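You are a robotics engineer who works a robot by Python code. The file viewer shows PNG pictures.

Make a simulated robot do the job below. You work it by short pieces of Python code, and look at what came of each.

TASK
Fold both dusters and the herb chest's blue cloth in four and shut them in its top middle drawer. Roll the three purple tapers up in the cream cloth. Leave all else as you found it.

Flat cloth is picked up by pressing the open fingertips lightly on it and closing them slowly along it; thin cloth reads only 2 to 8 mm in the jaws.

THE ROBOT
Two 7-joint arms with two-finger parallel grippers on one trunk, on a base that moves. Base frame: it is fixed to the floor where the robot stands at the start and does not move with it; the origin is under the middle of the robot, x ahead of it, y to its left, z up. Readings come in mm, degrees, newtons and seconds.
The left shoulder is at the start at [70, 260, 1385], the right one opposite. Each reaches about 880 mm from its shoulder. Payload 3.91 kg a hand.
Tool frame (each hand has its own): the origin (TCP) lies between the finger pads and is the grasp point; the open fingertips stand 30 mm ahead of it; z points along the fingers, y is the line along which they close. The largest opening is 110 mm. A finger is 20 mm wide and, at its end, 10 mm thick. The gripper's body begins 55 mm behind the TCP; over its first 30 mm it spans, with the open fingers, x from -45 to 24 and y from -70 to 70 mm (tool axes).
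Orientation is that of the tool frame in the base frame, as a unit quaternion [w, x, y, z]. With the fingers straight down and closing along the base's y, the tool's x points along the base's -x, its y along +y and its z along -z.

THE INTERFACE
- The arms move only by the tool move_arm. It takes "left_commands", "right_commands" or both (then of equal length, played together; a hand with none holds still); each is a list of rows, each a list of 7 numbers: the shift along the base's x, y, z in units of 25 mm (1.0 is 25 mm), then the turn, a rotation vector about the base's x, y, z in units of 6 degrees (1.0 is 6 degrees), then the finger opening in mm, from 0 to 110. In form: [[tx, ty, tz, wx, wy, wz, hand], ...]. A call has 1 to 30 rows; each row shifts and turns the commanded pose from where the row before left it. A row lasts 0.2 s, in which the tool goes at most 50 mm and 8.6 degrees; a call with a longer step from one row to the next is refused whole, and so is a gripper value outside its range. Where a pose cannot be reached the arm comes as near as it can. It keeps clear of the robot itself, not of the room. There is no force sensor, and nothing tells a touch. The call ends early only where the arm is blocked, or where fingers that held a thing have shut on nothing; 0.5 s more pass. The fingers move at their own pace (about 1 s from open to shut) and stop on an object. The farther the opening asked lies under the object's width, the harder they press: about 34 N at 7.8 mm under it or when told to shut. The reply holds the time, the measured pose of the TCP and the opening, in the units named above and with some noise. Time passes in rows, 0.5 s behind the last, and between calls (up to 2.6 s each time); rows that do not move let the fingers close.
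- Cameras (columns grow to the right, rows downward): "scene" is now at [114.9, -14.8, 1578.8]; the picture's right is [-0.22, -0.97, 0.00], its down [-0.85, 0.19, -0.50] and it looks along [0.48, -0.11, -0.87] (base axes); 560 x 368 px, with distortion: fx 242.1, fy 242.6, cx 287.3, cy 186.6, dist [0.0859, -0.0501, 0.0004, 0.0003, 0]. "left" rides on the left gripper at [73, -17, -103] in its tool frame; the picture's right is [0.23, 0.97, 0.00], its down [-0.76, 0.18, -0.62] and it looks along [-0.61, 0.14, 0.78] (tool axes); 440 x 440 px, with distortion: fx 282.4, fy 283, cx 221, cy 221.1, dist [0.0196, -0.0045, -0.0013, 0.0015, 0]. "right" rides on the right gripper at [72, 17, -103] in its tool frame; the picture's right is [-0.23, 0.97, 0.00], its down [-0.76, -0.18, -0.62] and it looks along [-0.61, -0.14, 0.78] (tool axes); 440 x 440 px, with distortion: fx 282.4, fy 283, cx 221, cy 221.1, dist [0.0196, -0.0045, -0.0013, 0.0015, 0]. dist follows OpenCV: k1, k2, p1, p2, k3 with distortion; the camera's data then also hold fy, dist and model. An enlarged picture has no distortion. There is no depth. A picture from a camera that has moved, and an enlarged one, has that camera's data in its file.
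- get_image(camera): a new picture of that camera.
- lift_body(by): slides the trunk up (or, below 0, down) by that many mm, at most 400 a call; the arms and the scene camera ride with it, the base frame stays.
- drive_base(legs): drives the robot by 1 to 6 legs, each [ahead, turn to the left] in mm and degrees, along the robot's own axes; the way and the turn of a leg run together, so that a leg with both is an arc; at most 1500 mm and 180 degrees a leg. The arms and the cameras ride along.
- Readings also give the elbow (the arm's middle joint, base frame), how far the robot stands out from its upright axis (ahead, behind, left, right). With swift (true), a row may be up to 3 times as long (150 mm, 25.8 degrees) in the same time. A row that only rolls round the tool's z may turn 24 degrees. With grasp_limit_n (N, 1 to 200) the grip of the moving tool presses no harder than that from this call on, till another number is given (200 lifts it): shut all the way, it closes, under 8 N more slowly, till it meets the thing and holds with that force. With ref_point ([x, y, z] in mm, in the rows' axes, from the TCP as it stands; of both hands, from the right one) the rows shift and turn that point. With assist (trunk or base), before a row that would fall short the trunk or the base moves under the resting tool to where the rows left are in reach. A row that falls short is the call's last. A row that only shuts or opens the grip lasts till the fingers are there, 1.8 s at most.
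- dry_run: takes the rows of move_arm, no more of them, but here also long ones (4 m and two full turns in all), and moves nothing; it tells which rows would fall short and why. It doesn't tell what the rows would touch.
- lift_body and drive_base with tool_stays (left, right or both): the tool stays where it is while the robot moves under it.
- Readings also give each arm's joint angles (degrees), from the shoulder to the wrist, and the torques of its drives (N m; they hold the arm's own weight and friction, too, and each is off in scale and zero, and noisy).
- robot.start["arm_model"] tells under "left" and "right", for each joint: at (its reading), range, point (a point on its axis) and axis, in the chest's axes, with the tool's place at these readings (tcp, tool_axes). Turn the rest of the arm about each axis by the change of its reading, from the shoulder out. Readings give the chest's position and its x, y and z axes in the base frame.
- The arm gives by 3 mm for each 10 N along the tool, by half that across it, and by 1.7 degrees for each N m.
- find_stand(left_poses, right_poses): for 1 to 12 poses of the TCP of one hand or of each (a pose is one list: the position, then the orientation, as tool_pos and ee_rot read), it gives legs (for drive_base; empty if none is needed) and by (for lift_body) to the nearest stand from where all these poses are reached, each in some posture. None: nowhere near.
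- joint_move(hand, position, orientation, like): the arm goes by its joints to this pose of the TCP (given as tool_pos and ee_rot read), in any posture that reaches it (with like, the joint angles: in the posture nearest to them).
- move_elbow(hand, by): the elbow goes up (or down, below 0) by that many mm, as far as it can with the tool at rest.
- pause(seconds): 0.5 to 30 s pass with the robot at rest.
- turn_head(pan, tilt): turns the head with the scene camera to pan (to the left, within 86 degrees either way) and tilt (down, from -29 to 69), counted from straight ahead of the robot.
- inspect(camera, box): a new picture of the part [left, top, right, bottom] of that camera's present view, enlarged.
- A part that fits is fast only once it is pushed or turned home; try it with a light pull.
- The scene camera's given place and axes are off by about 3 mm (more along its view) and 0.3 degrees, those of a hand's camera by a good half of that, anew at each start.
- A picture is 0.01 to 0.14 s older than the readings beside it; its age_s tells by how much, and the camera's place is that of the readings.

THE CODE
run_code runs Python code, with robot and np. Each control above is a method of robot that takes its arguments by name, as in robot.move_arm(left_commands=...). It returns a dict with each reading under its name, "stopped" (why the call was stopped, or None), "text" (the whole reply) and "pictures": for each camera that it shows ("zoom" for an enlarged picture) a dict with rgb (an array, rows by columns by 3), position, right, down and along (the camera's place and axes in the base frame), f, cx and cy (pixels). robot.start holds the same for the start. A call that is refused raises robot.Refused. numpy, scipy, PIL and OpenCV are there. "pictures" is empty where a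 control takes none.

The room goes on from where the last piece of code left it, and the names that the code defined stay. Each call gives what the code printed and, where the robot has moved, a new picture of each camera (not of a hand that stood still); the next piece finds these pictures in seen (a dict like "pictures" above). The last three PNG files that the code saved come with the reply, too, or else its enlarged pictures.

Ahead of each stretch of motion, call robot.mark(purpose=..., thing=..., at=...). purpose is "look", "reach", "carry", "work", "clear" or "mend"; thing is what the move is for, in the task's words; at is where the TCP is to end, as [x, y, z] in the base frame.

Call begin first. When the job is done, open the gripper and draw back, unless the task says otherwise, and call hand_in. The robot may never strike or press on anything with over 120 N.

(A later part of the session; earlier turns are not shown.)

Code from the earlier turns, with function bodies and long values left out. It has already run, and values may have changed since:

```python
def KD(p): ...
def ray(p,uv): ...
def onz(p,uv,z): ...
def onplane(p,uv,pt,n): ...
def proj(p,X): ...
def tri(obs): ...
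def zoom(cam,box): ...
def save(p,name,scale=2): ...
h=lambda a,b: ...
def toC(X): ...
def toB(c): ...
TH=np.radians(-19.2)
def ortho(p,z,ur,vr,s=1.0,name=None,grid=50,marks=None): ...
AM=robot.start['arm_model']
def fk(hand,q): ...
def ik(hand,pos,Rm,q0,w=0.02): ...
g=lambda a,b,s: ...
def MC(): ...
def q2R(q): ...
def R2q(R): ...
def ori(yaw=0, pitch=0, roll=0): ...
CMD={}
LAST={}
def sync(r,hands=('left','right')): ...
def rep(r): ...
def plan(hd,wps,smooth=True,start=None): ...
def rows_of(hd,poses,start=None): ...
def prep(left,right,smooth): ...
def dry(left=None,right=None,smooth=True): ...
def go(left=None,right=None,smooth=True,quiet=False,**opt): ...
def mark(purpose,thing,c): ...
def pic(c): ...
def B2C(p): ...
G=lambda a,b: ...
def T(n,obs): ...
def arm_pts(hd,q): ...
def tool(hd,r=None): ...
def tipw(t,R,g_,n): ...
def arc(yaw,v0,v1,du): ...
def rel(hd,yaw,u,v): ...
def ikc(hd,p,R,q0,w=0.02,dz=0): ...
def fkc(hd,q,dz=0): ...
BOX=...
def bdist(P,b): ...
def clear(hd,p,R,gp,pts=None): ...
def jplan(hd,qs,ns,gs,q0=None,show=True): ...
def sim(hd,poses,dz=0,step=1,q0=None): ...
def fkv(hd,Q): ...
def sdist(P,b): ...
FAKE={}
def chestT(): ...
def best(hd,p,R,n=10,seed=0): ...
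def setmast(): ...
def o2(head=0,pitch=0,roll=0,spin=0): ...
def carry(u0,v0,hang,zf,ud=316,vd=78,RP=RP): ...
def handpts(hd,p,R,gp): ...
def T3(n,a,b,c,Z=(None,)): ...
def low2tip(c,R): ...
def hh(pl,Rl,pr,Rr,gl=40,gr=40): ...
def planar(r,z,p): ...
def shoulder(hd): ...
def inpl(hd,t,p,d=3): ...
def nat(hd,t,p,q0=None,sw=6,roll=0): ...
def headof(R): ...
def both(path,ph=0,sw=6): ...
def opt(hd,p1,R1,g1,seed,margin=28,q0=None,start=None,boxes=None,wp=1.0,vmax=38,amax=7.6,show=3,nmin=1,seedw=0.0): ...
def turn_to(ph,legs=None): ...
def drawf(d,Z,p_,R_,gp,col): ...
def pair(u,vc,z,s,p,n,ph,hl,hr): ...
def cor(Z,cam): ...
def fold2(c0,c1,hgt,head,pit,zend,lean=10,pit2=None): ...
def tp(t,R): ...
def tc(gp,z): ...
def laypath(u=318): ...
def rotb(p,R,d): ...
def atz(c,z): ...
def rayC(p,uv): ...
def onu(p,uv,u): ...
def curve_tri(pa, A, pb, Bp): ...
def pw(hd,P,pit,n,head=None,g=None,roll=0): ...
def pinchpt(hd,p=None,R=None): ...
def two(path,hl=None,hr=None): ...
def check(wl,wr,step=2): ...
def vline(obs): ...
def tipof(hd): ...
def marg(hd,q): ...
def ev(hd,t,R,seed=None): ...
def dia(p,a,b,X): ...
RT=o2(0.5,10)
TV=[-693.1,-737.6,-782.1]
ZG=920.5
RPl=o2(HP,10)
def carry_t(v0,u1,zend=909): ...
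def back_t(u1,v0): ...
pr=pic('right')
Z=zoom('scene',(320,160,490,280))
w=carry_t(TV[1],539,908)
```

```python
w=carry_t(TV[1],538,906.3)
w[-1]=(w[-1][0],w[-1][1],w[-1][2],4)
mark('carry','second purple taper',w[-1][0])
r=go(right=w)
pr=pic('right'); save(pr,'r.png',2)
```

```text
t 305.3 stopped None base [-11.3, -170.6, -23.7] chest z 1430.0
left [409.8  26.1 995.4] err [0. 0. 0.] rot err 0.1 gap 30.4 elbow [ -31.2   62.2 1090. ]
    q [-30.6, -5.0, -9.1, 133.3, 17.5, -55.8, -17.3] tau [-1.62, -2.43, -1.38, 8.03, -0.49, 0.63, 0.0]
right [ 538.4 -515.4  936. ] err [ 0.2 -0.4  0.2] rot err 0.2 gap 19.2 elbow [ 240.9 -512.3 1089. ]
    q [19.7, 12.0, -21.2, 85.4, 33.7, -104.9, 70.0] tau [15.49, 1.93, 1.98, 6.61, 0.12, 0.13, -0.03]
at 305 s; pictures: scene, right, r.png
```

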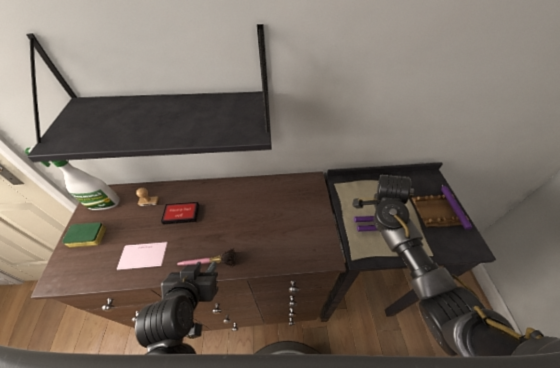

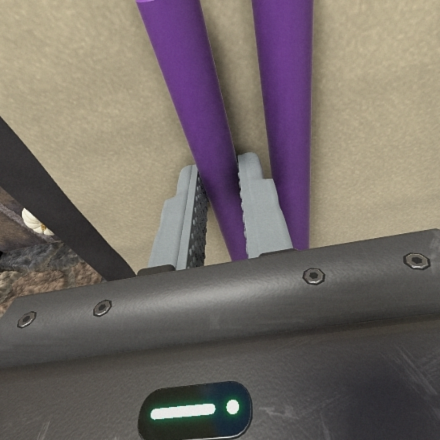

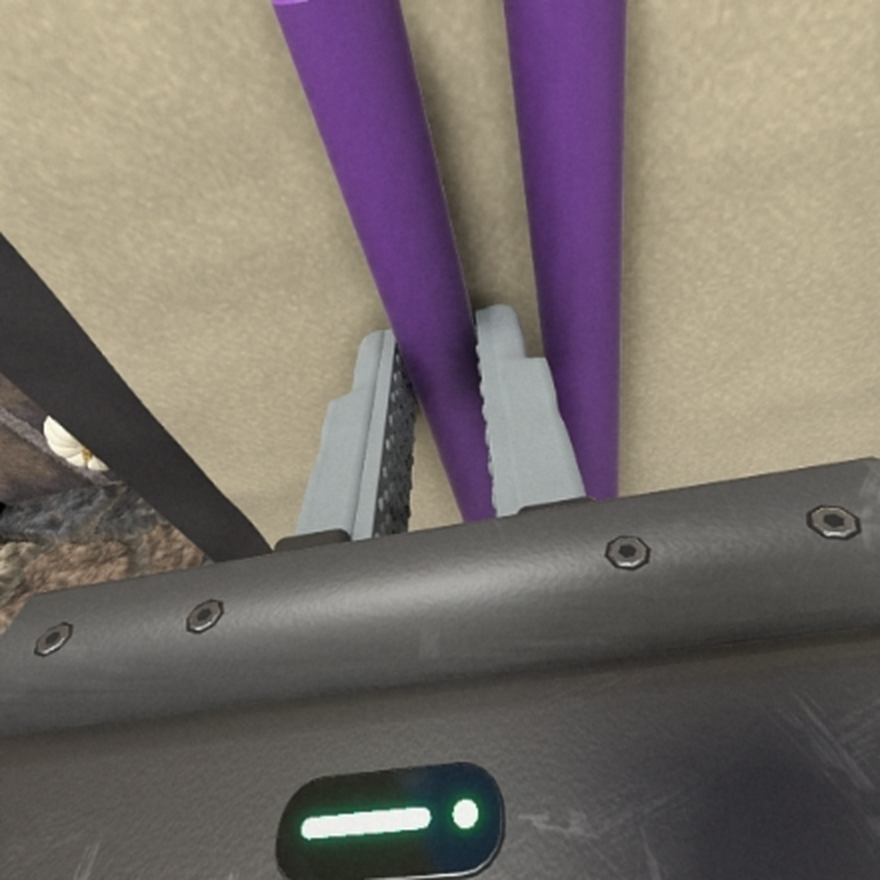

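```python
def back_t(u1,v0):
    v1=-521+(574-u1)*0.02
    return [tipw((u1+1,v1-3,931),o2(-90,10,2),24,3),tipw(((593+u1)/2+4,(v0+v1)/2+8,955),o2(-52,10,6),28,6),tipw((592,v0+12,962),o2(-5,10),32,6),tipw((593,v0,952),RT,32,2)]
p=CMD['right'][0].copy()
mark('clear','second purple taper',p+[0,0,25])
r=go(right=[(p,RPl,24,1)])
w=back_t(538,TV[2])
sim('right',plan('right',w),step=2); d=dry(right=w)
if 'every' in d['text']:
    mark('reach','third purple taper',tp((593,TV[2],ZG),RT))
    r=go(right=w)
    pr=pic('right'); save(pr,'r.png',2); print(2*proj(pr,toB([593,TV[2],927])))
    Z=zoom('scene',(320,160,490,280)); ortho(Z,913,(400,790),(-830,-370),2,'o.png')
```

```text
t 305.8 stopped None base [-11.3, -170.6, -23.7] chest z 1430.0
left [409.9  26.2 995.4] err [0.1 0.  0. ] rot err 0.1 gap 30.4 elbow [ -31.5   63.1 1090. ]
    q [-30.6, -5.0, -9.1, 133.3, 17.5, -55.8, -17.3] tau [-1.76, -2.14, -1.28, 8.11, -0.45, 0.59, -0.02]
right [ 538.4 -515.4  935.9] err [ 0.2 -0.4  0.1] rot err 0.2 gap 24.2 elbow [ 240.5 -511.3 1089. ]
    q [19.7, 12.0, -21.2, 85.4, 33.7, -104.9, 70.0] tau [15.67, 1.92, 1.87, 6.42, 0.09, 0.17, -0.03]
1 [ 538.  -515.5  945.3] q [  19.7   12.9  -21.9   87.5   33.7 -106.    70.4] e0 elb [ 239.9 -516.9 1090.1] side 12
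3 [ 538.  -518.1  960.5] q [  19.6   14.1  -22.1   90.8   33.6 -107.6   70.3] e0 elb [ 238.  -524.5 1091.2] side 26
5 [ 542.9 -542.2  970.9] q [  17.9   13.2  -14.2   93.    29.2 -105.2   55.4] e0 elb [ 230.  -521.7 1087.2] side 36
7 [ 553.5 -591.3  979. ] q [  18.4   10.7   -0.5   91.3   23.1 -101.7   36. ] e0 elb [ 235.1 -513.3 1087.1] side 44
9 [ 563.9 -641.   984.4] q [ 21.6   8.3  13.6  87.1  15.5 -98.6  17.3] e0 elb [ 253.9 -506.8 1094. ] rack 16
11 [ 573.1 -689.   987.9] q [ 26.2   9.6  22.7  80.    6.3 -96.8   1.1] e0 elb [ 277.2 -521.5 1109.8] rack 17
13 [ 582.  -737.7  990.5] q [ 31.5  13.1  29.3  70.4  -2.9 -94.3 -13. ] e0 elb [ 298.8 -549.5 1132.8] rack 20
15 [ 586.8 -769.6  991.5] q [ 35.3  17.   32.4  61.8 -11.2 -92.  -24.6] e0 elb [ 310.7 -576.2 1153.8] rack 22
17 [ 587.8 -782.1  981.5] q [ 36.7  18.9  33.5  56.1 -14.1 -89.  -29. ] e0 elb [ 313.6 -588.8 1163.1] rack 12
right_commands 17 max step 27.1 mm 7.9 deg
every row is in reach
t 309.8 stopped None base [-11.3, -170.6, -23.7] chest z 1429.9
left [409.8  26.  995.4] err [ 0.  -0.1  0. ] rot err 0.0 gap 30.4 elbow [ -31.5   63.1 1090. ]
    q [-30.6, -5.0, -9.1, 133.3, 17.5, -55.8, -17.3] tau [-1.63, -2.97, -1.26, 8.12, -0.4, 0.59, -0.04]
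right [ 587.7 -782.1  981.9] err [-0.1  0.   0.4] rot err 0.2 gap 33.2 elbow [ 313.7 -587.5 1163.1]
    q [36.7, 18.7, 33.5, 56.5, -13.0, -89.3, -29.6] tau [18.29, 8.32, -1.22, 7.18, -0.06, 0.19, 0.01]
[440.2 293.9]
at 310 s; pictures: scene, right, r.png, o.png
```

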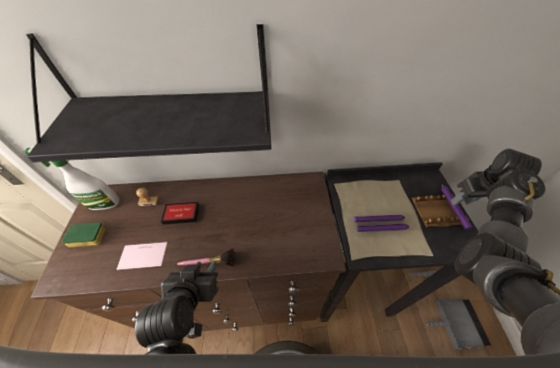

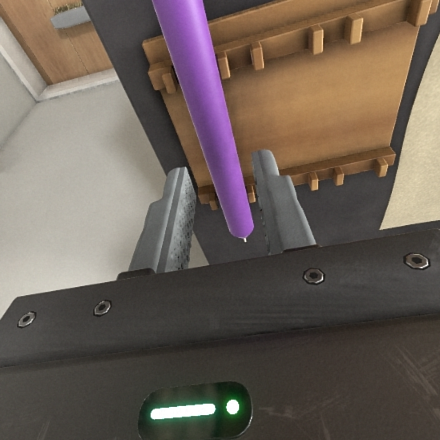

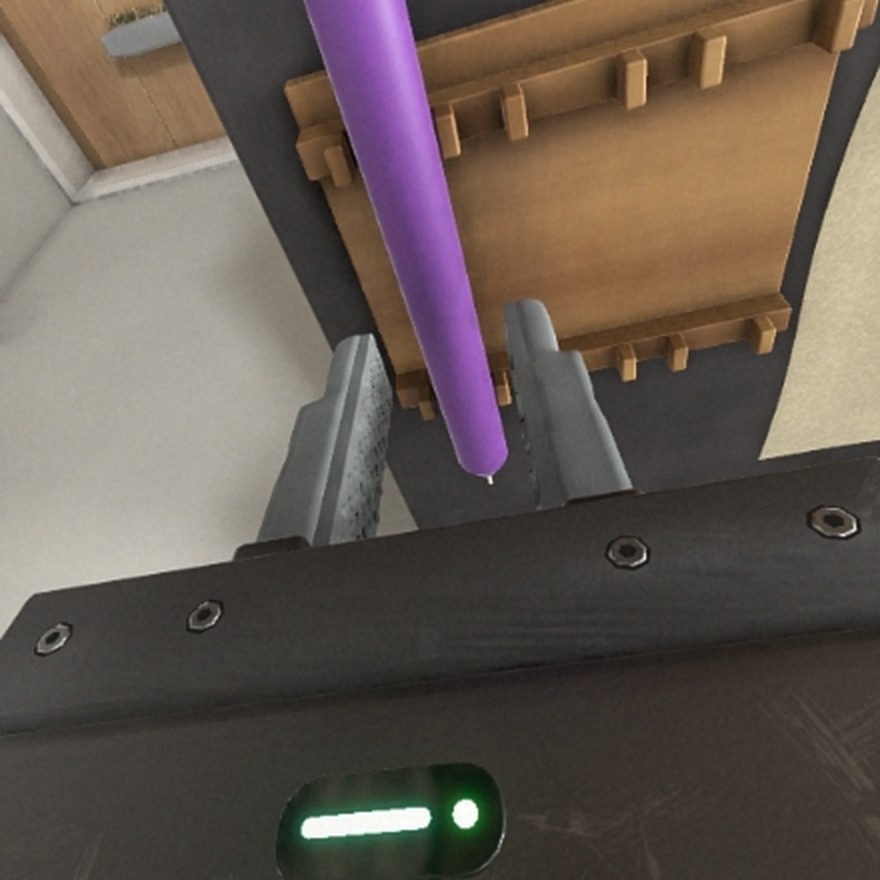

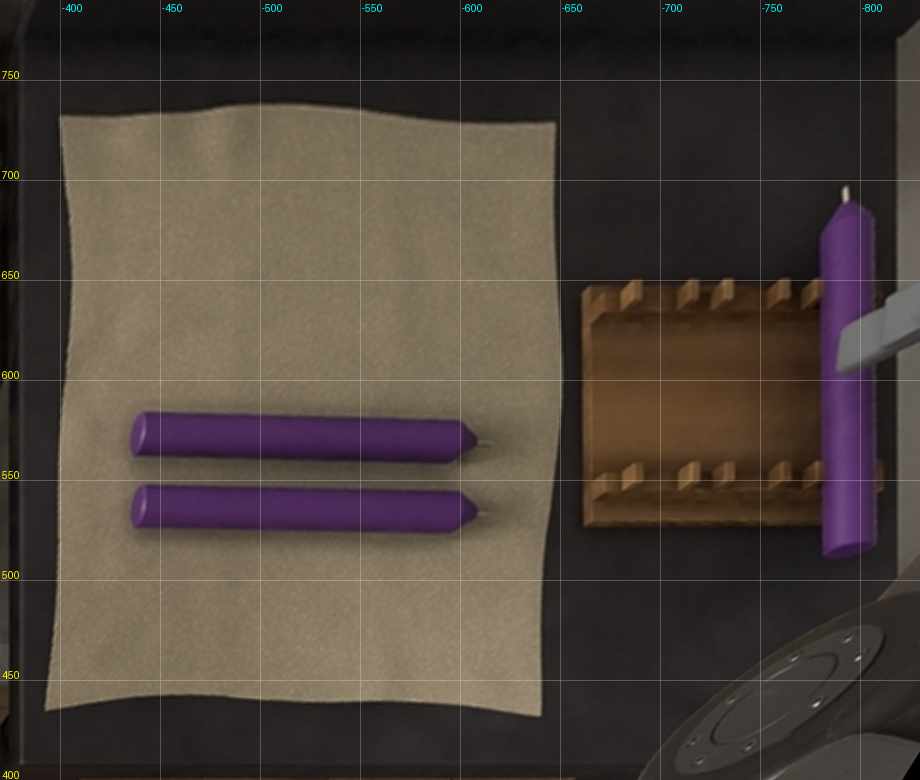

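```python
r=go(right=[tipw((593,TV[2],ZG),RT,32,3)],quiet=True)
r=go(right=[tipw((593,TV[2],ZG),RT,0,1)],grasp_limit_n=12)
v0=TV[2];u1=504;v1=-519.6
w=[tipw((593,v0,938),RT,0,2),tipw((590,v0+24,953),o2(-7,10),0,2),tipw((548,(v0+v1)/2+8,949),o2(-50,10,5),0,7),tipw((u1+1,v1-7,928),o2(-88,10,4),0,6),tipw((u1,v1,906.3),RPl,0,4)]
sim('right',plan('right',w),step=2); d=dry(right=w)
```

```text
t 312.4 stopped None base [-11.3, -170.6, -23.7] chest z 1429.9
left [409.8  26.1 995.4] err [0. 0. 0.] rot err 0.0 gap 30.4 elbow [ -31.5   63.1 1090. ]
    q [-30.6, -5.0, -9.1, 133.3, 17.5, -55.7, -17.3] tau [-1.78, -2.46, -1.32, 8.12, -0.45, 0.61, -0.02]
right [ 587.6 -782.3  950.6] err [-0.1 -0.1  0.6] rot err 0.2 gap 19.2 elbow [ 312.1 -592.3 1164. ]
    q [36.6, 19.6, 32.4, 50.0, -12.6, -83.2, -30.1] tau [18.31, 8.71, -0.56, 7.17, -0.15, 0.2, -0.01]
1 [ 587.8 -782.1  959.1] q [ 36.5  19.3  32.7  51.9 -12.7 -84.8 -29.9] e0 elb [ 312.  -591.  1163.1] rack 0
3 [ 586.8 -773.3  977.1] q [ 35.4  17.6  32.5  58.4 -11.  -89.2 -26.8] e0 elb [ 310.2 -580.  1155.4] rack 8
5 [ 581.7 -743.1  982.4] q [ 31.9  13.8  30.1  67.8  -5.6 -92.9 -18.9] e0 elb [ 299.5 -554.5 1135.3] rack 13
7 [ 570.8 -711.3  981.7] q [ 27.6  10.8  26.6  76.2   1.2 -95.4  -8.9] e0 elb [ 282.2 -531.7 1115.8] rack 12
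9 [ 556.6 -676.6  980.3] q [ 22.9   8.8  21.3  84.    8.  -97.7   2.5] e0 elb [ 259.5 -514.3 1098.4] rack 10
11 [ 542.7 -640.5  978.4] q [ 18.5   8.2  14.3  90.5  14.7 -99.6  15.7] e0 elb [ 235.5 -505.1 1085.4] rack 12
13 [ 526.7 -594.9  974. ] q [  14.2   10.5    2.    96.2   21.  -102.1   34.4] e0 elb [ 208.9 -511.2 1077. ] side 40
15 [ 510.3 -547.   966.3] q [  12.    13.6  -11.    99.9   26.  -104.8   55.2] e0 elb [ 193.2 -523.4 1075.2] side 32
17 [ 502.8 -521.5  957.5] q [  12.7   15.6  -19.6   99.5   29.8 -106.7   72.1] e0 elb [ 195.5 -532.1 1078.2] side 24
19 [ 502.9 -516.4  947.6] q [  13.6   15.   -20.7   96.7   29.9 -107.1   73.8] e0 elb [ 201.3 -528.2 1078.8] side 14
21 [ 504.1 -514.4  935.8] q [  14.5   14.1  -21.    93.2   30.1 -106.9   74.7] e0 elb [ 207.5 -522.8 1079.3] side 3
right_commands 21 max step 26.9 mm 6.3 deg
every row is in reach
at 312 s; pictures: scene, right
```

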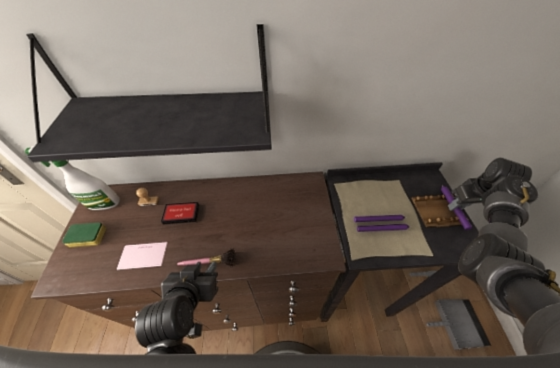

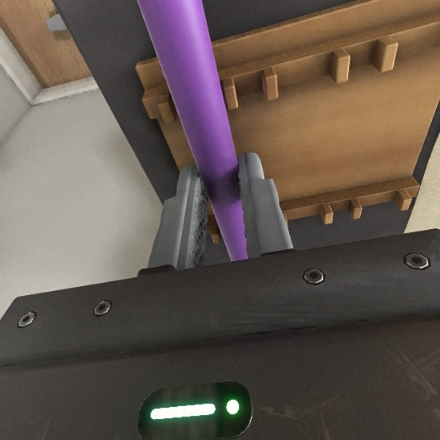

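```python
mark('carry','third purple taper',w[-1][0])
r=go(right=w)
pr=pic('right'); save(pr,'r.png',2)
```

```text
t 317.1 stopped None base [-11.3, -170.6, -23.7] chest z 1429.9
left [409.9  26.2 995.4] err [0.1 0.  0. ] rot err 0.1 gap 30.4 elbow [ -31.5   63.1 1090. ]
    q [-30.6, -5.0, -9.1, 133.3, 17.5, -55.8, -17.3] tau [-1.65, -2.35, -1.4, 8.08, -0.47, 0.6, -0.01]
right [ 504.4 -514.5  936.3] err [ 0.3 -0.2  0.5] rot err 0.2 gap 19.2 elbow [ 207.8 -523.8 1080. ]
    q [14.5, 14.3, -21.3, 93.3, 31.1, -106.9, 74.1] tau [13.61, 2.03, 2.42, 6.2, 0.03, 0.27, -0.08]
at 317 s; pictures: scene, right, r.png
```

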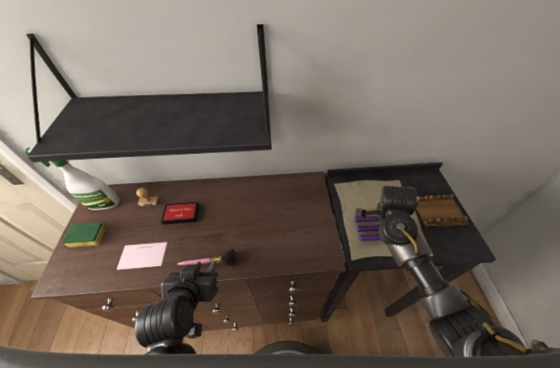

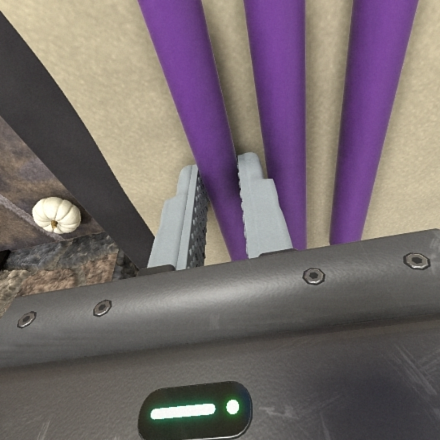

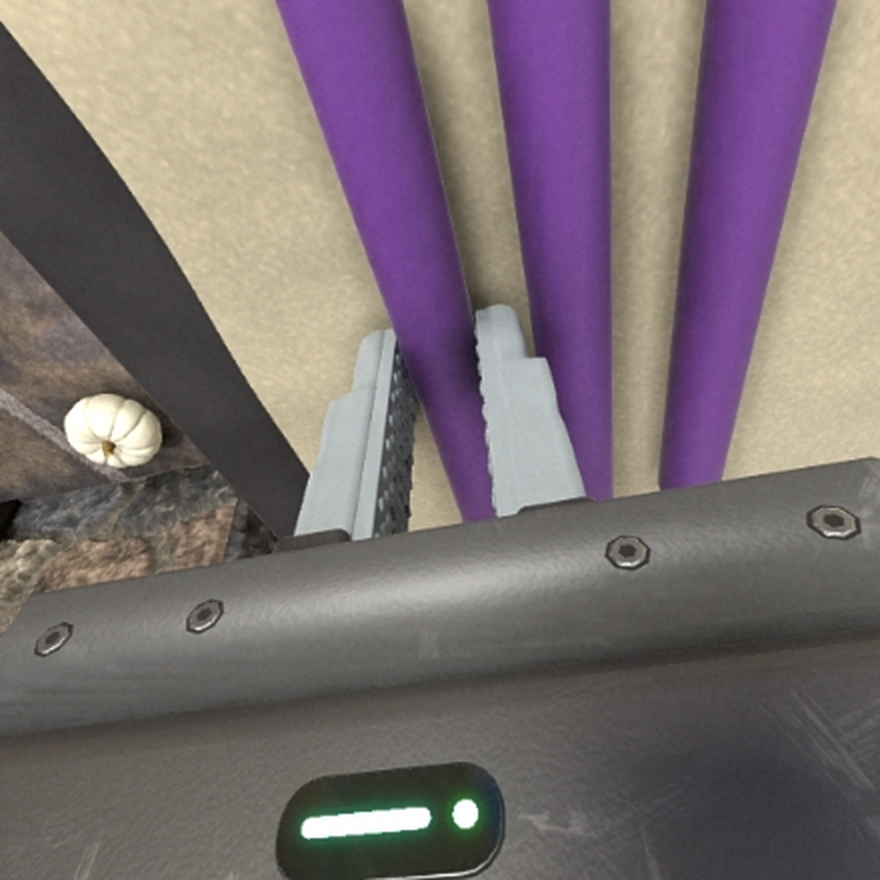

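```python
p=CMD['right'][0].copy()
mark('clear','third purple taper',p+[0,0,25])
r=go(right=[(p,RPl,24,1)],quiet=True); print(r['right_finger_gap'])
print(BOX); print(FAKE); print(AM['left']['range'],AM['right']['range'])
print(toC([*LAST['robot x, y, heading'][:2],0]),shoulder('left'),shoulder('right'))
```

```text
24.2
{'chest': ((411, 805), (-370, 518), (0, 902)), 'shelf': ((590, 830), (-176, 347), (1238, 1258)), 'side': ((408, 790), (-835, -380), (860, 902)), 'wall': ((815, 2000), (-2000, 2000), (0, 2500)), 'mast': ((np.float64(-234.25815599702304), np.float64(-4.258155997023032)), (np.float64(-286.62533933110933), np.float64(-46.6253393311093)), (0, 1500)), 'torso': ((np.float64(-104.25815599702304), np.float64(170.74184400297696)), (np.float64(-316.62533933110933), np.float64(-16.625339331109302)), (np.float64(1299.9), np.float64(1539.9))), 'brush': ((450, 520), (-48, 5), (890, 941)), 'handle': ((470, 500), (0, 135), (890, 918)), 'rack': ((505, 690), (-810, -660), (890, 938)), 'lip': ((778, 800), (-835, -380), (890, 935))}
{}
[[-66.0, 170.0], [-17.5, 147.0], [-147.0, 147.0], [2.0, 144.0], [-84.0, 84.0], [-115.0, 115.0], [-172.0, 172.0]] [[-66.0, 170.0], [-17.5, 147.0], [-147.0, 147.0], [2.0, 144.0], [-84.0, 84.0], [-115.0, 115.0], [-172.0, 172.0]]
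[  45.4 -164.8    0. ] [ 137.1   86.9 1429.9] [  94.5 -431.4 1429.9]
at 318 s; pictures: scene, right
```

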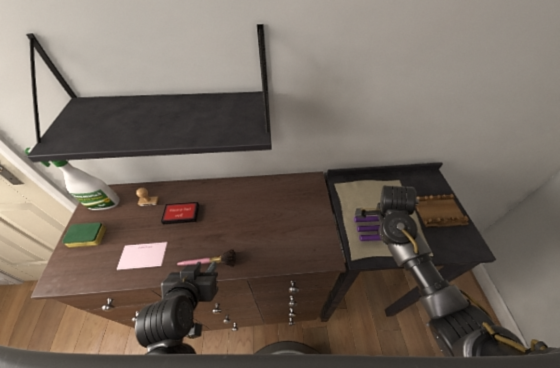

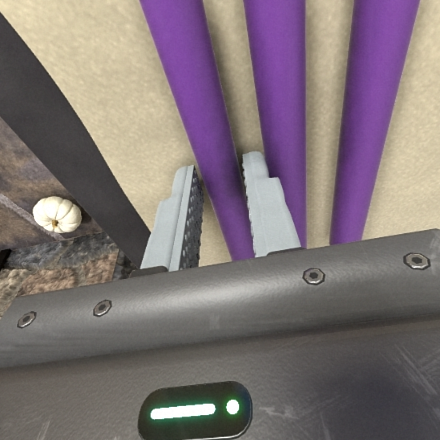

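```python
for hd_ in (-25,-35,-45,-55):
  for zc in (1430,1330):
    FAKE['s']=(45,-165,hd_,zc)
    print('== heading',hd_,'z',zc,'shoulders',shoulder('left'),shoulder('right'))
    for nm,hd,t,R in [('Lpinch','left',(457,-420,905),o2(-50,35)),('Lend p20','left',(585,-420,925),o2(-50,20)),('Lend p0','left',(585,-420,925),o2(-50,0)),
                      ('Rpinch','right',(455,-622,905),o2(-10,35)),('Rend p35','right',(585,-622,925),o2(-10,35)),('Rend p15','right',(585,-622,925),o2(-10,15)),
                      ('Lstroke0','left',(540,-526,924),o2(0,0)),('Lstroke1','left',(740,-526,924),o2(0,0)),('Rstroke0','right',(540,-526,924),o2(0,10)),('Rstroke1','right',(740,-526,924),o2(0,25))]:
        print('  ',nm,ev(hd,t,R))
FAKE.clear()
```

```text
== heading -25 z 1430 shoulders [ 218.3   41.1 1430. ] [  -1.4 -430.2 1430. ]
   Lpinch ok [ 17   3 -60  91  13 -68  25]
   Lend p20 ok [ 27 -10 -25  72 -13 -79  15]
   Lend p0 ok [ 47 -14 -19  37 -44 -84  42]
   Rpinch ok [  8  14  -6  94 -38 -60  34]
   Rend p35 ok [ 26   4  -9  72 -22 -60  17]
   Rend p15 ok [ 37  -2  -4  57 -18 -79   7]
   Lstroke0 X72 [ 56 -14 -52  34 -65 -52 134]
   Lstroke1 X121 [ 60 -14 -18  17 -21 -64  67]
   Rstroke0 ok [ 27  -7  -7  73 -17 -92   2]
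   Rstroke1 X31 [ 59 -14  -4  11  -1 -44 -10]
== heading -25 z 1330 shoulders [ 218.3   41.1 1330. ] [  -1.4 -430.2 1330. ]
   Lpinch ok [ 21   3 -57 106   5 -86  29]
   Lend p20 ok [ 29 -12 -29  84  19 -96 -11]
   Lend p0 X14 [  43  -14  -37   64   43 -112  -29]
   Rpinch ok [ 24  27 -18 106 -77 -60  88]
   Rend p35 ok [ 27  -5   4  87 -24 -79   6]
   Rend p15 ok [ 39  -5  -6  72  15 -96 -21]
   Lstroke0 X99 [  40  -14  -50   73   48 -112   29]
   Lstroke1 X100 [ 68 -14 -13  16 -30 -72  73]
   Rstroke0 ok [  30   -9   -9   86   -5 -108   -9]
   Rstroke1 ok [ 62 -14  -8  21  -8 -59  -1]
== heading -35 z 1430 shoulders [ 251.5    7.8 1430. ] [ -46.8 -418.1 1430. ]
   Lpinch ok [ 15  12 -60  99  19 -71  29]
   Lend p20 ok [ 20  -4 -16  84 -13 -84  15]
   Lend p0 ok [ 32  -9 -16  66   4 -99  -1]
   Rpinch ok [ 14   4 -10  86 -31 -61  18]
   Rend p35 ok [ 34  -3 -18  58 -18 -55  13]
   Rend p15 ok [ 48 -10 -13  34 -13 -68   4]
   Lstroke0 X8 [ 53 -14 -25  26 -48 -74 108]
   Lstroke1 X76 [ 62 -11  -6  10   0 -66  48]
   Rstroke0 ok [ 35 -13 -17  58 -17 -85   3]
   Rstroke1 X81 [ 57 -14 -40  21 -27 -39  31]
== heading -35 z 1330 shoulders [ 251.5    7.8 1330. ] [ -46.8 -418.1 1330. ]
   Lpinch ok [ 20  12 -55 114   3 -89  40]
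   Lend p20 ok [  26   -3  -25   96   22 -101  -10]
   Lend p0 X12 [  35  -10  -14   77    0 -112    2]
   Rpinch ok [ 16 -14  10 101 -29 -84  -6]
   Rend p35 ok [ 34  -8  -9  74 -23 -73  10]
   Rend p15 ok [ 47 -12  -8  55 -15 -88   3]
   Lstroke0 X30 [  43  -14  -36   64   40 -110   33]
   Lstroke1 X48 [ 70 -12  -4  10   0 -76  48]
   Rstroke0 X1 [  38  -14  -28   71   35 -103  -37]
   Rstroke1 X56 [ 64 -14 -37  24 -37 -46  39]
== heading -45 z 1430 shoulders [ 278.3  -30.6 1430. ] [ -89.4 -398.3 1430. ]
   Lpinch ok [ 14  21 -63 106  29 -74  32]
   Lend p20 ok [ 13  -1  -6  94 -11 -87  12]
   Lend p0 ok [  25   -3   -6   79    0 -104    2]
   Rpinch ok [ 21  -2 -19  75 -26 -59  12]
   Rend p35 ok [ 43 -14 -23  37 -14 -46   6]
   Rend p15 X38 [ 55 -14 -32  23 -32 -54  28]
   Lstroke0 ok [ 35 -11 -16  59  12 -96  53]
   Lstroke1 X38 [ 62  -2  -1  10   0 -69  47]
   Rstroke0 X22 [ 54 -14 -47  33 -56 -54  53]
   Rstroke1 X136 [ 59 -14 -71  33 -34 -26  60]
== heading -45 z 1330 shoulders [ 278.3  -30.6 1330. ] [ -89.4 -398.3 1330. ]
   Lpinch ok [ 24  25 -66 121  24 -92  40]
   Lend p20 ok [  18   -1   -9  106    3 -105    1]
   Lend p0 X36 [  28   -3   -6   88    0 -112    2]
   Rpinch ok [ 20 -13  -4  90 -31 -79   2]
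   Rend p35 ok [ 41 -14 -18  59 -20 -66   9]
   Rend p15 X20 [ 64 -14 -30  25 -50 -60  43]
   Lstroke0 X1 [  38  -11  -14   73    1 -112   62]
   Lstroke1 X10 [ 70  -2  -1  11   0 -79  47]
   Rstroke0 X70 [  38  -14  -46   76   50 -107  -45]
   Rstroke1 X115 [ 69 -14 -75  36 -44 -24  73]
== heading -55 z 1430 shoulders [ 298.1  -73.2 1430. ] [-127.8 -371.5 1430. ]
   Lpinch ok [ 12  29 -67 112  50 -74  25]
   Lend p20 ok [  7   2  -3 103  25 -90 -17]
   Lend p0 ok [  18    2    3   90    3 -108   -1]
   Rpinch ok [ 27 -10 -26  62 -23 -54   7]
   Rend p35 X39 [ 56 -14 -74  32 -30 -23  59]
   Rend p15 X96 [ 56 -14 -58  34 -45 -40  54]
   Lstroke0 ok [  28   -2  -11   74   15 -102   51]
   Lstroke1 X3 [ 60   8   5  11   0 -71  46]
   Rstroke0 X77 [ 57 -14 -73  44 -58 -36  71]
   Rstroke1 X195 [ 58 -14 -81  45 -32 -24  66]
== heading -55 z 1330 shoulders [ 298.1  -73.2 1330. ] [-127.8 -371.5 1330. ]
   Lpinch ok [  7  26 -38 129 -13 -93  63]
   Lend p20 ok [  12    2    4  115    1 -108    0]
   Lend p0 X54 [  20    2    4   99    0 -112    0]
   Rpinch ok [ 27 -14 -17  78 -34 -73  10]
   Rend p35 X15 [ 66 -14 -74  37 -42 -25  72]
   Rend p15 X81 [ 72 -14 -76  37 -59 -24  82]
   Lstroke0 X27 [  31   -4   -6   83    0 -112   62]
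   Lstroke1 ok [ 63   3   4  26  51 -88   0]
   Rstroke0 X67 [ 74 -14 -87  52 -67 -18  95]
   Rstroke1 X177 [ 68 -14 -83  49 -39 -21  78]
at 318 s; pictures: none, as the robot has not moved
```

```python
for hd_ in (-33,-38):
    FAKE['s']=(45,-165,hd_,1430)
    print('== heading',hd_)
    for hl in (-20,-35,-50):
        print(' L',hl,'pinch',ev('left',(462,-422,907),o2(hl,35)),'| mid',ev('left',(520,-425,940),o2(hl,25)),'| end20',ev('left',(592,-428,928),o2(hl,20)),'| end10',ev('left',(592,-428,928),o2(hl,10)))
    for hr in (15,0,-10):
        print(' R',hr,'pinch',ev('right',(460,-620,907),o2(hr,35)),'| end30',ev('right',(592,-615,928),o2(hr,30)),'| end20',ev('right',(592,-615,928),o2(hr,20)))
FAKE.clear()
ortho(Z,902.5,(400,620),(-680,-370),3,'o.png',grid=20)
```

```text
== heading -33
 L -20 pinch ok [ 34   7 -85  90  20 -90  77] | mid ok [ 26   3 -54  89   9 -92  56] | end20 ok [ 28  -2 -36  76   6 -87  42] | end10 ok [ 30  -7 -25  69   2 -92  36]
 L -35 pinch ok [ 29  11 -79  94  25 -80  53] | mid ok [ 21   3 -44  92   3 -87  40] | end20 ok [ 25  -3 -28  79  -3 -84  29] | end10 ok [ 29  -8 -20  71  -4 -91  24]
 L -50 pinch ok [ 16  10 -59  97  16 -71  28] | mid ok [ 16  -1 -31  94  -8 -84  23] | end20 ok [ 23  -5 -18  79 -13 -83  15] | end10 ok [ 29  -9 -15  71 -12 -91  12]
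 R 15 pinch ok [ 27  19 -24  76 -57 -39  34] | end30 ok [ 42  -4  -2  44 -37 -58  -7] | end20 ok [ 47  -7  -3  37 -27 -66 -15]
 R 0 pinch ok [ 18  11 -12  83 -47 -54  29] | end30 ok [ 37  -4 -10  54 -27 -60   5] | end20 ok [ 43  -7  -9  44 -21 -68   0]
 R -10 pinch ok [ 14   4  -9  87 -31 -62  19] | end30 ok [ 35  -4 -16  57 -18 -61  12] | end20 ok [ 42  -7 -13  46 -16 -68   8]
== heading -38
 L -20 pinch ok [ 34  12 -85  94  17 -92  83] | mid ok [ 24   8 -51  94   8 -94  59] | end20 ok [ 25   2 -33  82   6 -89  43] | end10 ok [ 27  -4 -21  76   3 -95  36]
 L -35 pinch ok [ 30  16 -81  98  24 -83  60] | mid ok [ 19   7 -41  97   3 -89  42] | end20 ok [ 22   0 -24  84  -2 -86  29] | end10 ok [ 26  -4 -16  77  -4 -94  23]
 L -50 pinch ok [ 15  14 -59 101  20 -72  30] | mid ok [ 13   2 -27  99  -7 -85  23] | end20 ok [ 20  -3 -13  85 -13 -85  14] | end10 ok [ 25  -6 -11  77 -11 -93  11]
 R 15 pinch ok [ 28  10 -18  69 -58 -45  22] | end30 ok [ 47 -10  -3  33 -29 -55 -17] | end20 ok [ 54 -14  -2  20 -13 -59 -30]
 R 0 pinch ok [ 20   3  -9  78 -44 -58  16] | end30 ok [ 42  -9 -13  44 -23 -56   1] | end20 ok [ 50 -13 -11  30 -16 -61  -6]
 R -10 pinch ok [ 17   2 -14  82 -29 -61  16] | end30 ok [ 40  -9 -19  48 -16 -57  10] | end20 ok [ 48 -13 -16  33 -13 -62   5]
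at 318 s; pictures: o.png
```

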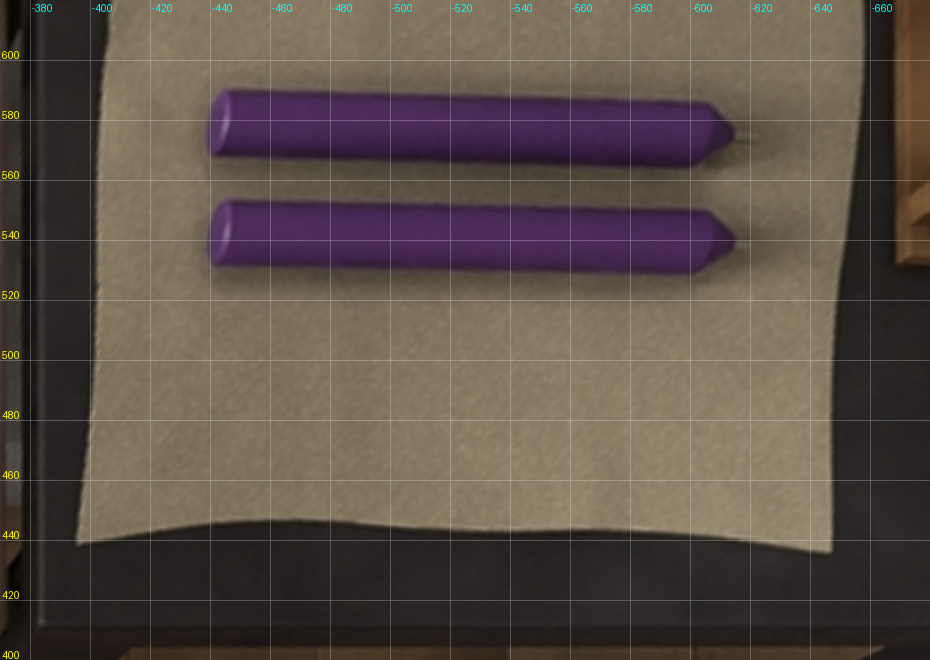

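```python
RRp=o2(0,35); RLp=o2(-22,35)
cR=np.array([456,-620,901.6]); cL=np.array([461,-424,901.6])
tR=low2tip(cR+[0,0,22],RRp); print(tR)
w=[tipw((504,-522,930),o2(-90,10,1),24,3),tipw((488,-560,940),o2(-55,18,4),27,5),tipw((466,-606,938),o2(-14,31,1),31,6),tipw(tR,RRp,32,3)]
BOX['rack']=((528,652),(-812,-664),(890,932))
q=sim('right',plan('right',w),step=2); d=dry(right=w)
# the turn under the resting right hand
for ph in (-12,-19,-26,-33):
    FAKE['s']=(45,-165,ph,1430); q,e=ikc('right',w[-1][0],RRp,q); print(ph,q,round(e,1))
FAKE.clear()
```

```text
[ 464.2 -620.   929.3]
1 [ 504.  -514.7  945.8] q [  14.8   15.   -21.7   95.1   30.8 -108.4   74.4] e0 elb [ 208.6 -528.2 1081.1] side 12
3 [ 503.5 -516.8  959.5] q [  14.9   16.   -21.8   97.7   30.5 -110.2   74.2] e0 elb [ 208.3 -534.6 1082.8] side 26
5 [ 497.6 -527.   964.9] q [  11.6   17.6  -20.4  102.5   26.9 -106.5   64.1] e0 elb [ 187.2 -543.4 1079.3] side 30
7 [ 486.4 -545.   968. ] q [   6.7   17.9  -15.5  107.3   23.6 -101.5   50.5] e0 elb [ 157.1 -545.7 1073.4] side 33
9 [ 475.8 -561.6  968.3] q [  1.3  15.3  -7.5 111.1  20.  -94.9  34. ] e0 elb [ 125.7 -530.1 1064.7] side 33
11 [ 463.9 -578.9  967.1] q [ -2.9   5.9   7.2 113.9  13.3 -87.5  11.6] e0 elb [ 102.5 -475.2 1052.9] side 32
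13 [ 453.8 -595.5  965. ] q [  1.9 -12.6  33.9 114.9  -2.  -82.7 -18.3] e0 elb [ 137.9 -369.5 1058. ] side 31
15 [ 449.  -609.   961.5] q [ 17.3 -14.5  70.4 109.2 -81.  -81.1  14.8] e2 elb [ 220.2 -375.1 1076.2] side 28
17 [ 447.  -620.   953.9] q [ 21.7 -14.5  79.7 103.9 -81.  -79.3  -3. ] e14 elb [ 242.6 -378.2 1084.5] side 22
right_commands 17 max step 11.0 mm 7.1 deg
every row is in reach
-12 [ 19.6 -14.5  65.2 100.9 -78.9 -79.5   2. ] 0.0
-19 [ 14.2 -12.5  43.5  97.9 -61.1 -76.1  -1.2] 0.0
-26 [ 13.6 -10.3  27.4  93.1 -49.8 -73.6  -3.1] 0.0
-33 [ 15.6  -9.4  14.8  87.2 -41.9 -71.2  -4.8] 0.0
at 318 s; pictures: scene
```

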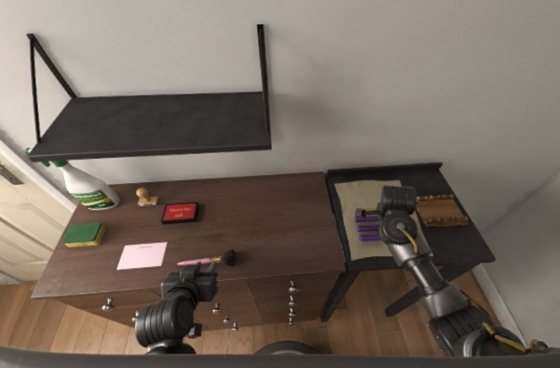

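```python
Rm=o2(-50,22,2)
w=[tipw((504,-522,930),o2(-90,10,1),24,3),tipw((484,-572,944),Rm,28,7)]
q=sim('right',plan('right',w),step=3); d=dry(right=w)
for ph in (-12,-19,-26,-33):
    FAKE['s']=(45,-165,ph,1430); q,e=ikc('right',w[-1][0],Rm,q); print(ph,q,round(e,1))
w2=[tipw((468,-608,940),o2(-14,32),31,5),tipw(tR,RRp,32,3)]
sim('right',plan('right',w2,start=(w[-1][0],Rm,28)),step=2,q0=q)
FAKE.clear()
```

```text
1 [ 504.  -514.7  945.6] q [  14.8   15.   -21.7   95.    30.8 -108.4   74.4] e0 elb [ 208.5 -528.2 1081. ] side 12
4 [ 502.5 -519.   962.5] q [  14.1   17.   -22.4   99.5   28.8 -109.    71.2] e0 elb [ 202.5 -540.  1082.6] side 28
7 [ 493.  -535.7  969.3] q [   9.8   19.9  -21.3  105.5   24.2 -104.1   59.6] e0 elb [ 174.2 -556.9 1080.6] side 35
10 [ 476.  -564.   971.8] q [  2.6  20.5 -14.  111.1  20.2 -96.4  42. ] e0 elb [ 130.5 -560.2 1074.6] side 37
right_commands 10 max step 12.2 mm 5.9 deg
every row is in reach
-12 [ 10.   17.1 -21.2 105.2  17.3 -95.5  42.8] 0.0
-19 [ 15.9  12.8 -27.3  99.1  14.9 -94.1  43. ] 0.0
-26 [ 20.9   7.6 -32.5  92.4  12.9 -92.1  42.7] 0.0
-33 [ 25.1   1.8 -36.7  85.   11.  -89.4  42.1] 0.0
1 [ 469.9 -573.4  971.5] q [ 22.4   2.6 -32.6  87.9   6.5 -86.2  36. ] e0 elb [ 103.  -513.6 1089.9] side 37
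3 [ 459.6 -590.2  969.1] q [ 17.1   1.8 -21.1  91.7  -5.7 -79.5  23.3] e0 elb [  78.3 -497.3 1076.8] side 35
5 [ 452.6 -604.2  965.4] q [ 14.1  -1.7  -6.6  92.2 -23.3 -73.7  12.1] e0 elb [  72.3 -475.2 1070.9] side 33
7 [ 448.2 -615.4  958.6] q [ 14.8  -4.9   5.9  89.1 -39.5 -70.5   6.6] e0 elb [  83.9 -465.6 1073.3] side 26
8 [ 447.  -620.   953.9] q [ 16.   -5.3  10.4  86.5 -46.9 -68.7   5. ] e0 elb [  89.8 -469.4 1075.9] side 22
at 318 s; pictures: scene
```

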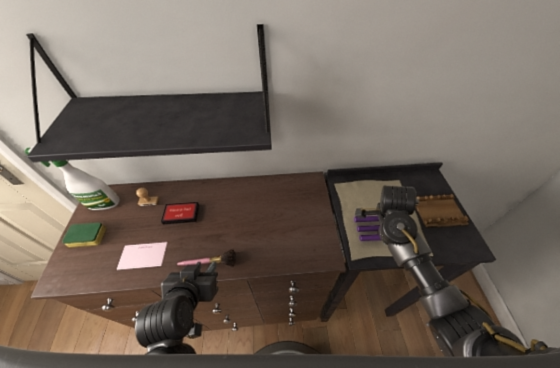

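```python
mark('clear','third purple taper',w[-1][0])
r=go(right=w,quiet=True)
mark('reach','near corners of the cream cloth',tp(low2tip(cR,RRp),RRp))
r=robot.drive_base(legs=[[0,-28.5]],tool_stays='right'); sync(r); setmast(); rep(r)
print('base',toC([*r['robot x, y, heading'][:2],0]),'heading',r['robot x, y, heading'][2]-np.degrees(TH))
print(tipof('left'),tipof('right'),headof(CMD['left'][1]))
ps=pic('scene'); save(ps,'s.png',2)
```

```text
t 325.2 stopped None base [-10.0, -175.1, -52.4] chest z 1429.9
left [ 457.6 -172.2  995.7] err [0. 0. 0.] rot err 0.0 gap 30.4 elbow [  87.    69.5 1091. ]
    q [-30.7, -5.4, -9.1, 133.4, 17.7, -55.8, -17.8] tau [-1.31, -2.18, -1.26, 8.21, -0.45, 0.53, -0.03]
right [ 475.5 -565.4  971.9] err [0. 0. 0.] rot err 0.0 gap 27.0 elbow [ 119.8 -517.4 1098. ]
    q [25.4, 1.6, -37.3, 84.8, 10.8, -89.6, 42.3] tau [15.97, -3.9, 2.2, 7.01, 0.23, 0.39, -0.04]
base [  48.1 -168.6    0. ] heading -33.2
[ 475.5 -184.1  974.8] [ 483.4 -573.5  944.1] -33.45803357953438
at 325 s; pictures: scene, right, left, s.png
```

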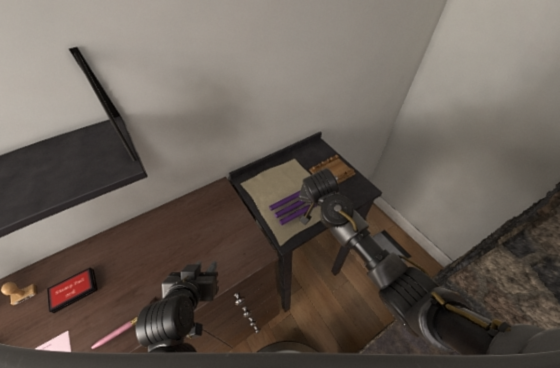

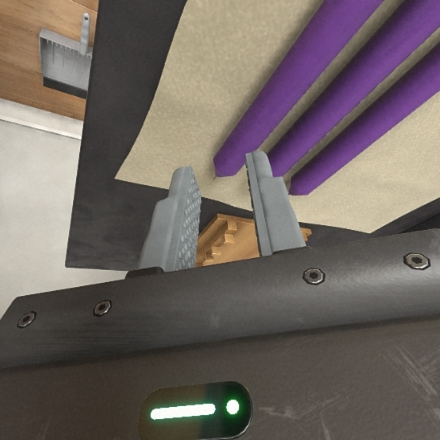

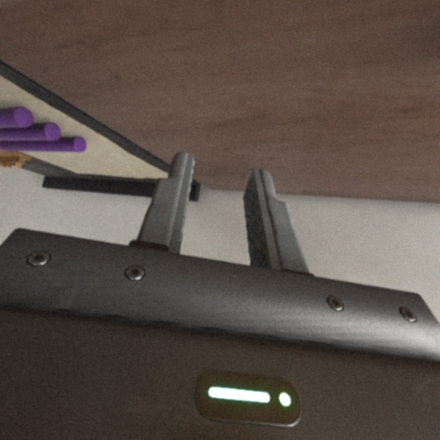

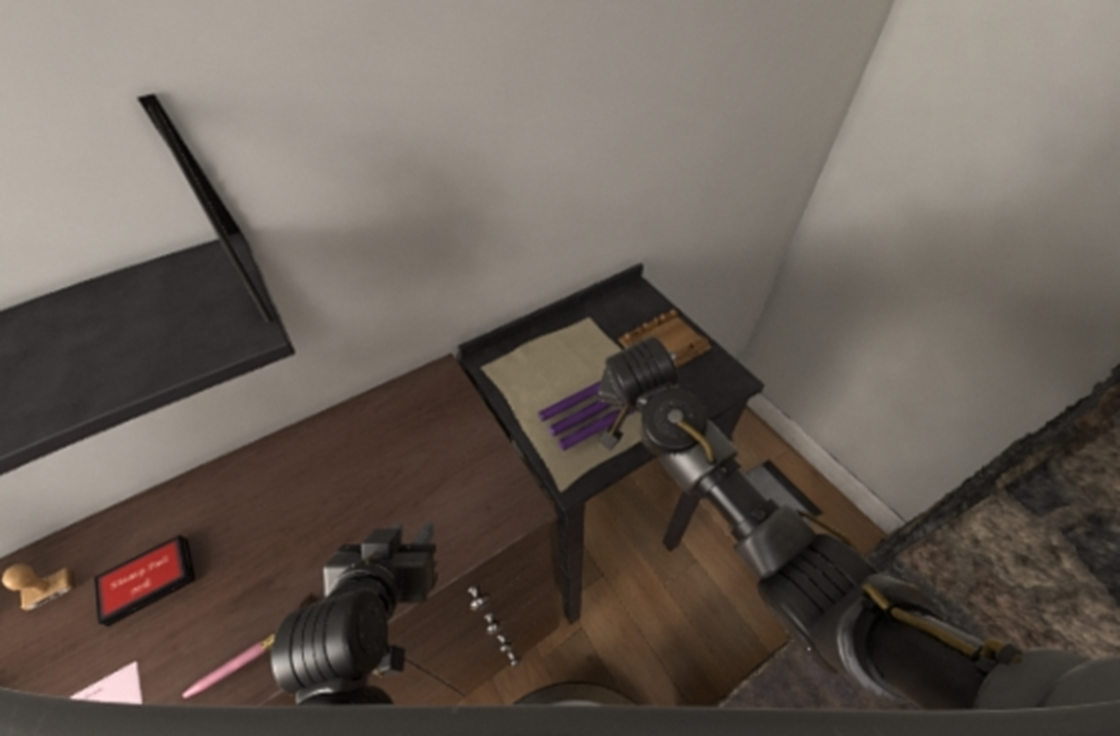

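```python
pr=pic('right'); pl=pic('left')
Z=zoom('scene',(225,120,395,260))
ortho(Z,902.5,(400,800),(-700,-360),2.4,'o.png',grid=20)
ortho(cor(pr,'right'),902.5,(400,620),(-700,-480),4,'o2.png',grid=20)
tL=low2tip(cL+[0,0,22],RLp)
wl=[tipw((470,-330,955),o2(-28,40),31,5),tipw((467,-412,938),o2(-23,36),32,4),tipw(tL,RLp,32,2)]
wr=[tipw((468,-608,940),o2(-14,32),31,7),tipw(tR,RRp,32,4)]
print('hh',min(round(hh(a[0],a[1],b[0],b[1],32,32)) for a,b in zip(plan('left',wl),plan('right',wr))))
sim('left',plan('left',wl),step=2); sim('right',plan('right',wr),step=2); d=dry(left=wl,right=wr)
```

```text
hh 72
1 [ 456.5 -205.9  992.3] q [-27.1 -14.5 -11.1 130.5  28.3 -55.4 -33.4] e0 elb [  76.     4.9 1091.3] mast 45
3 [ 454.5 -267.6  985.3] q [-16.7 -14.5 -26.2 122.5  58.3 -51.9 -47. ] e0 elb [ 123.1  -35.2 1074.4] chest 54
5 [ 453.  -320.9  978. ] q [ -7.  -14.5 -35.7 112.2  73.6 -50.4 -46.5] e0 elb [ 169.8  -71.1 1067.8] chest 47
7 [ 451.5 -369.9  970.3] q [  1.9 -14.5 -43.3 100.2  81.  -52.2 -38.2] e2 elb [ 212.9 -103.2 1069.9] chest 38
9 [ 450.8 -405.1  962.3] q [  8.3 -14.5 -48.2  89.7  81.  -55.9 -26.7] e9 elb [ 243.3 -125.5 1076.1] side 30
11 [ 452.6 -420.6  953.9] q [ 12.  -14.5 -51.3  83.7  81.  -59.1 -20.5] e6 elb [ 260.9 -138.3 1081.6] side 22
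1 [ 471.2 -571.8  971.7] q [ 23.4   2.3 -34.5  87.    7.8 -87.2  38.1] e0 elb [ 107.4 -516.3 1092.6] side 37
3 [ 463.5 -583.7  970.4] q [ 19.5   2.5 -27.3  90.3   0.2 -82.4  29. ] e0 elb [  86.8 -507.9 1082.2] side 36
5 [ 457.2 -594.5  968.2] q [ 16.    0.9 -17.9  92.  -10.  -77.7  19.9] e0 elb [  74.1 -492.2 1074.4] side 35
7 [ 452.6 -604.2  965.4] q [ 14.2  -1.8  -7.3  92.1 -22.9 -73.7  12. ] e0 elb [  71.8 -476.1 1070.9] side 33
9 [ 449.2 -612.7  960.7] q [ 14.4  -4.6   2.5  90.1 -35.  -71.4   7.4] e0 elb [  80.2 -466.2 1072.3] side 28
11 [ 447.  -620.   953.9] q [ 16.   -5.6  10.   86.5 -46.3 -68.8   4.4] e0 elb [  89.6 -469.  1075.9] side 22
left_commands 11 max step 33.9 mm 1.6 deg
right_commands 11 max step 7.7 mm 5.3 deg
left hand would fall short: row 6, 7, 8, 9, 10, 11 (row 6: the arm would meet the robot's body; short by 25.0 mm and 2.0 degrees; another posture of the arm reaches the last pose; with assist the robot looks for a place from which the rows are in reach)
at 325 s; pictures: scene, o.png, o2.png
```

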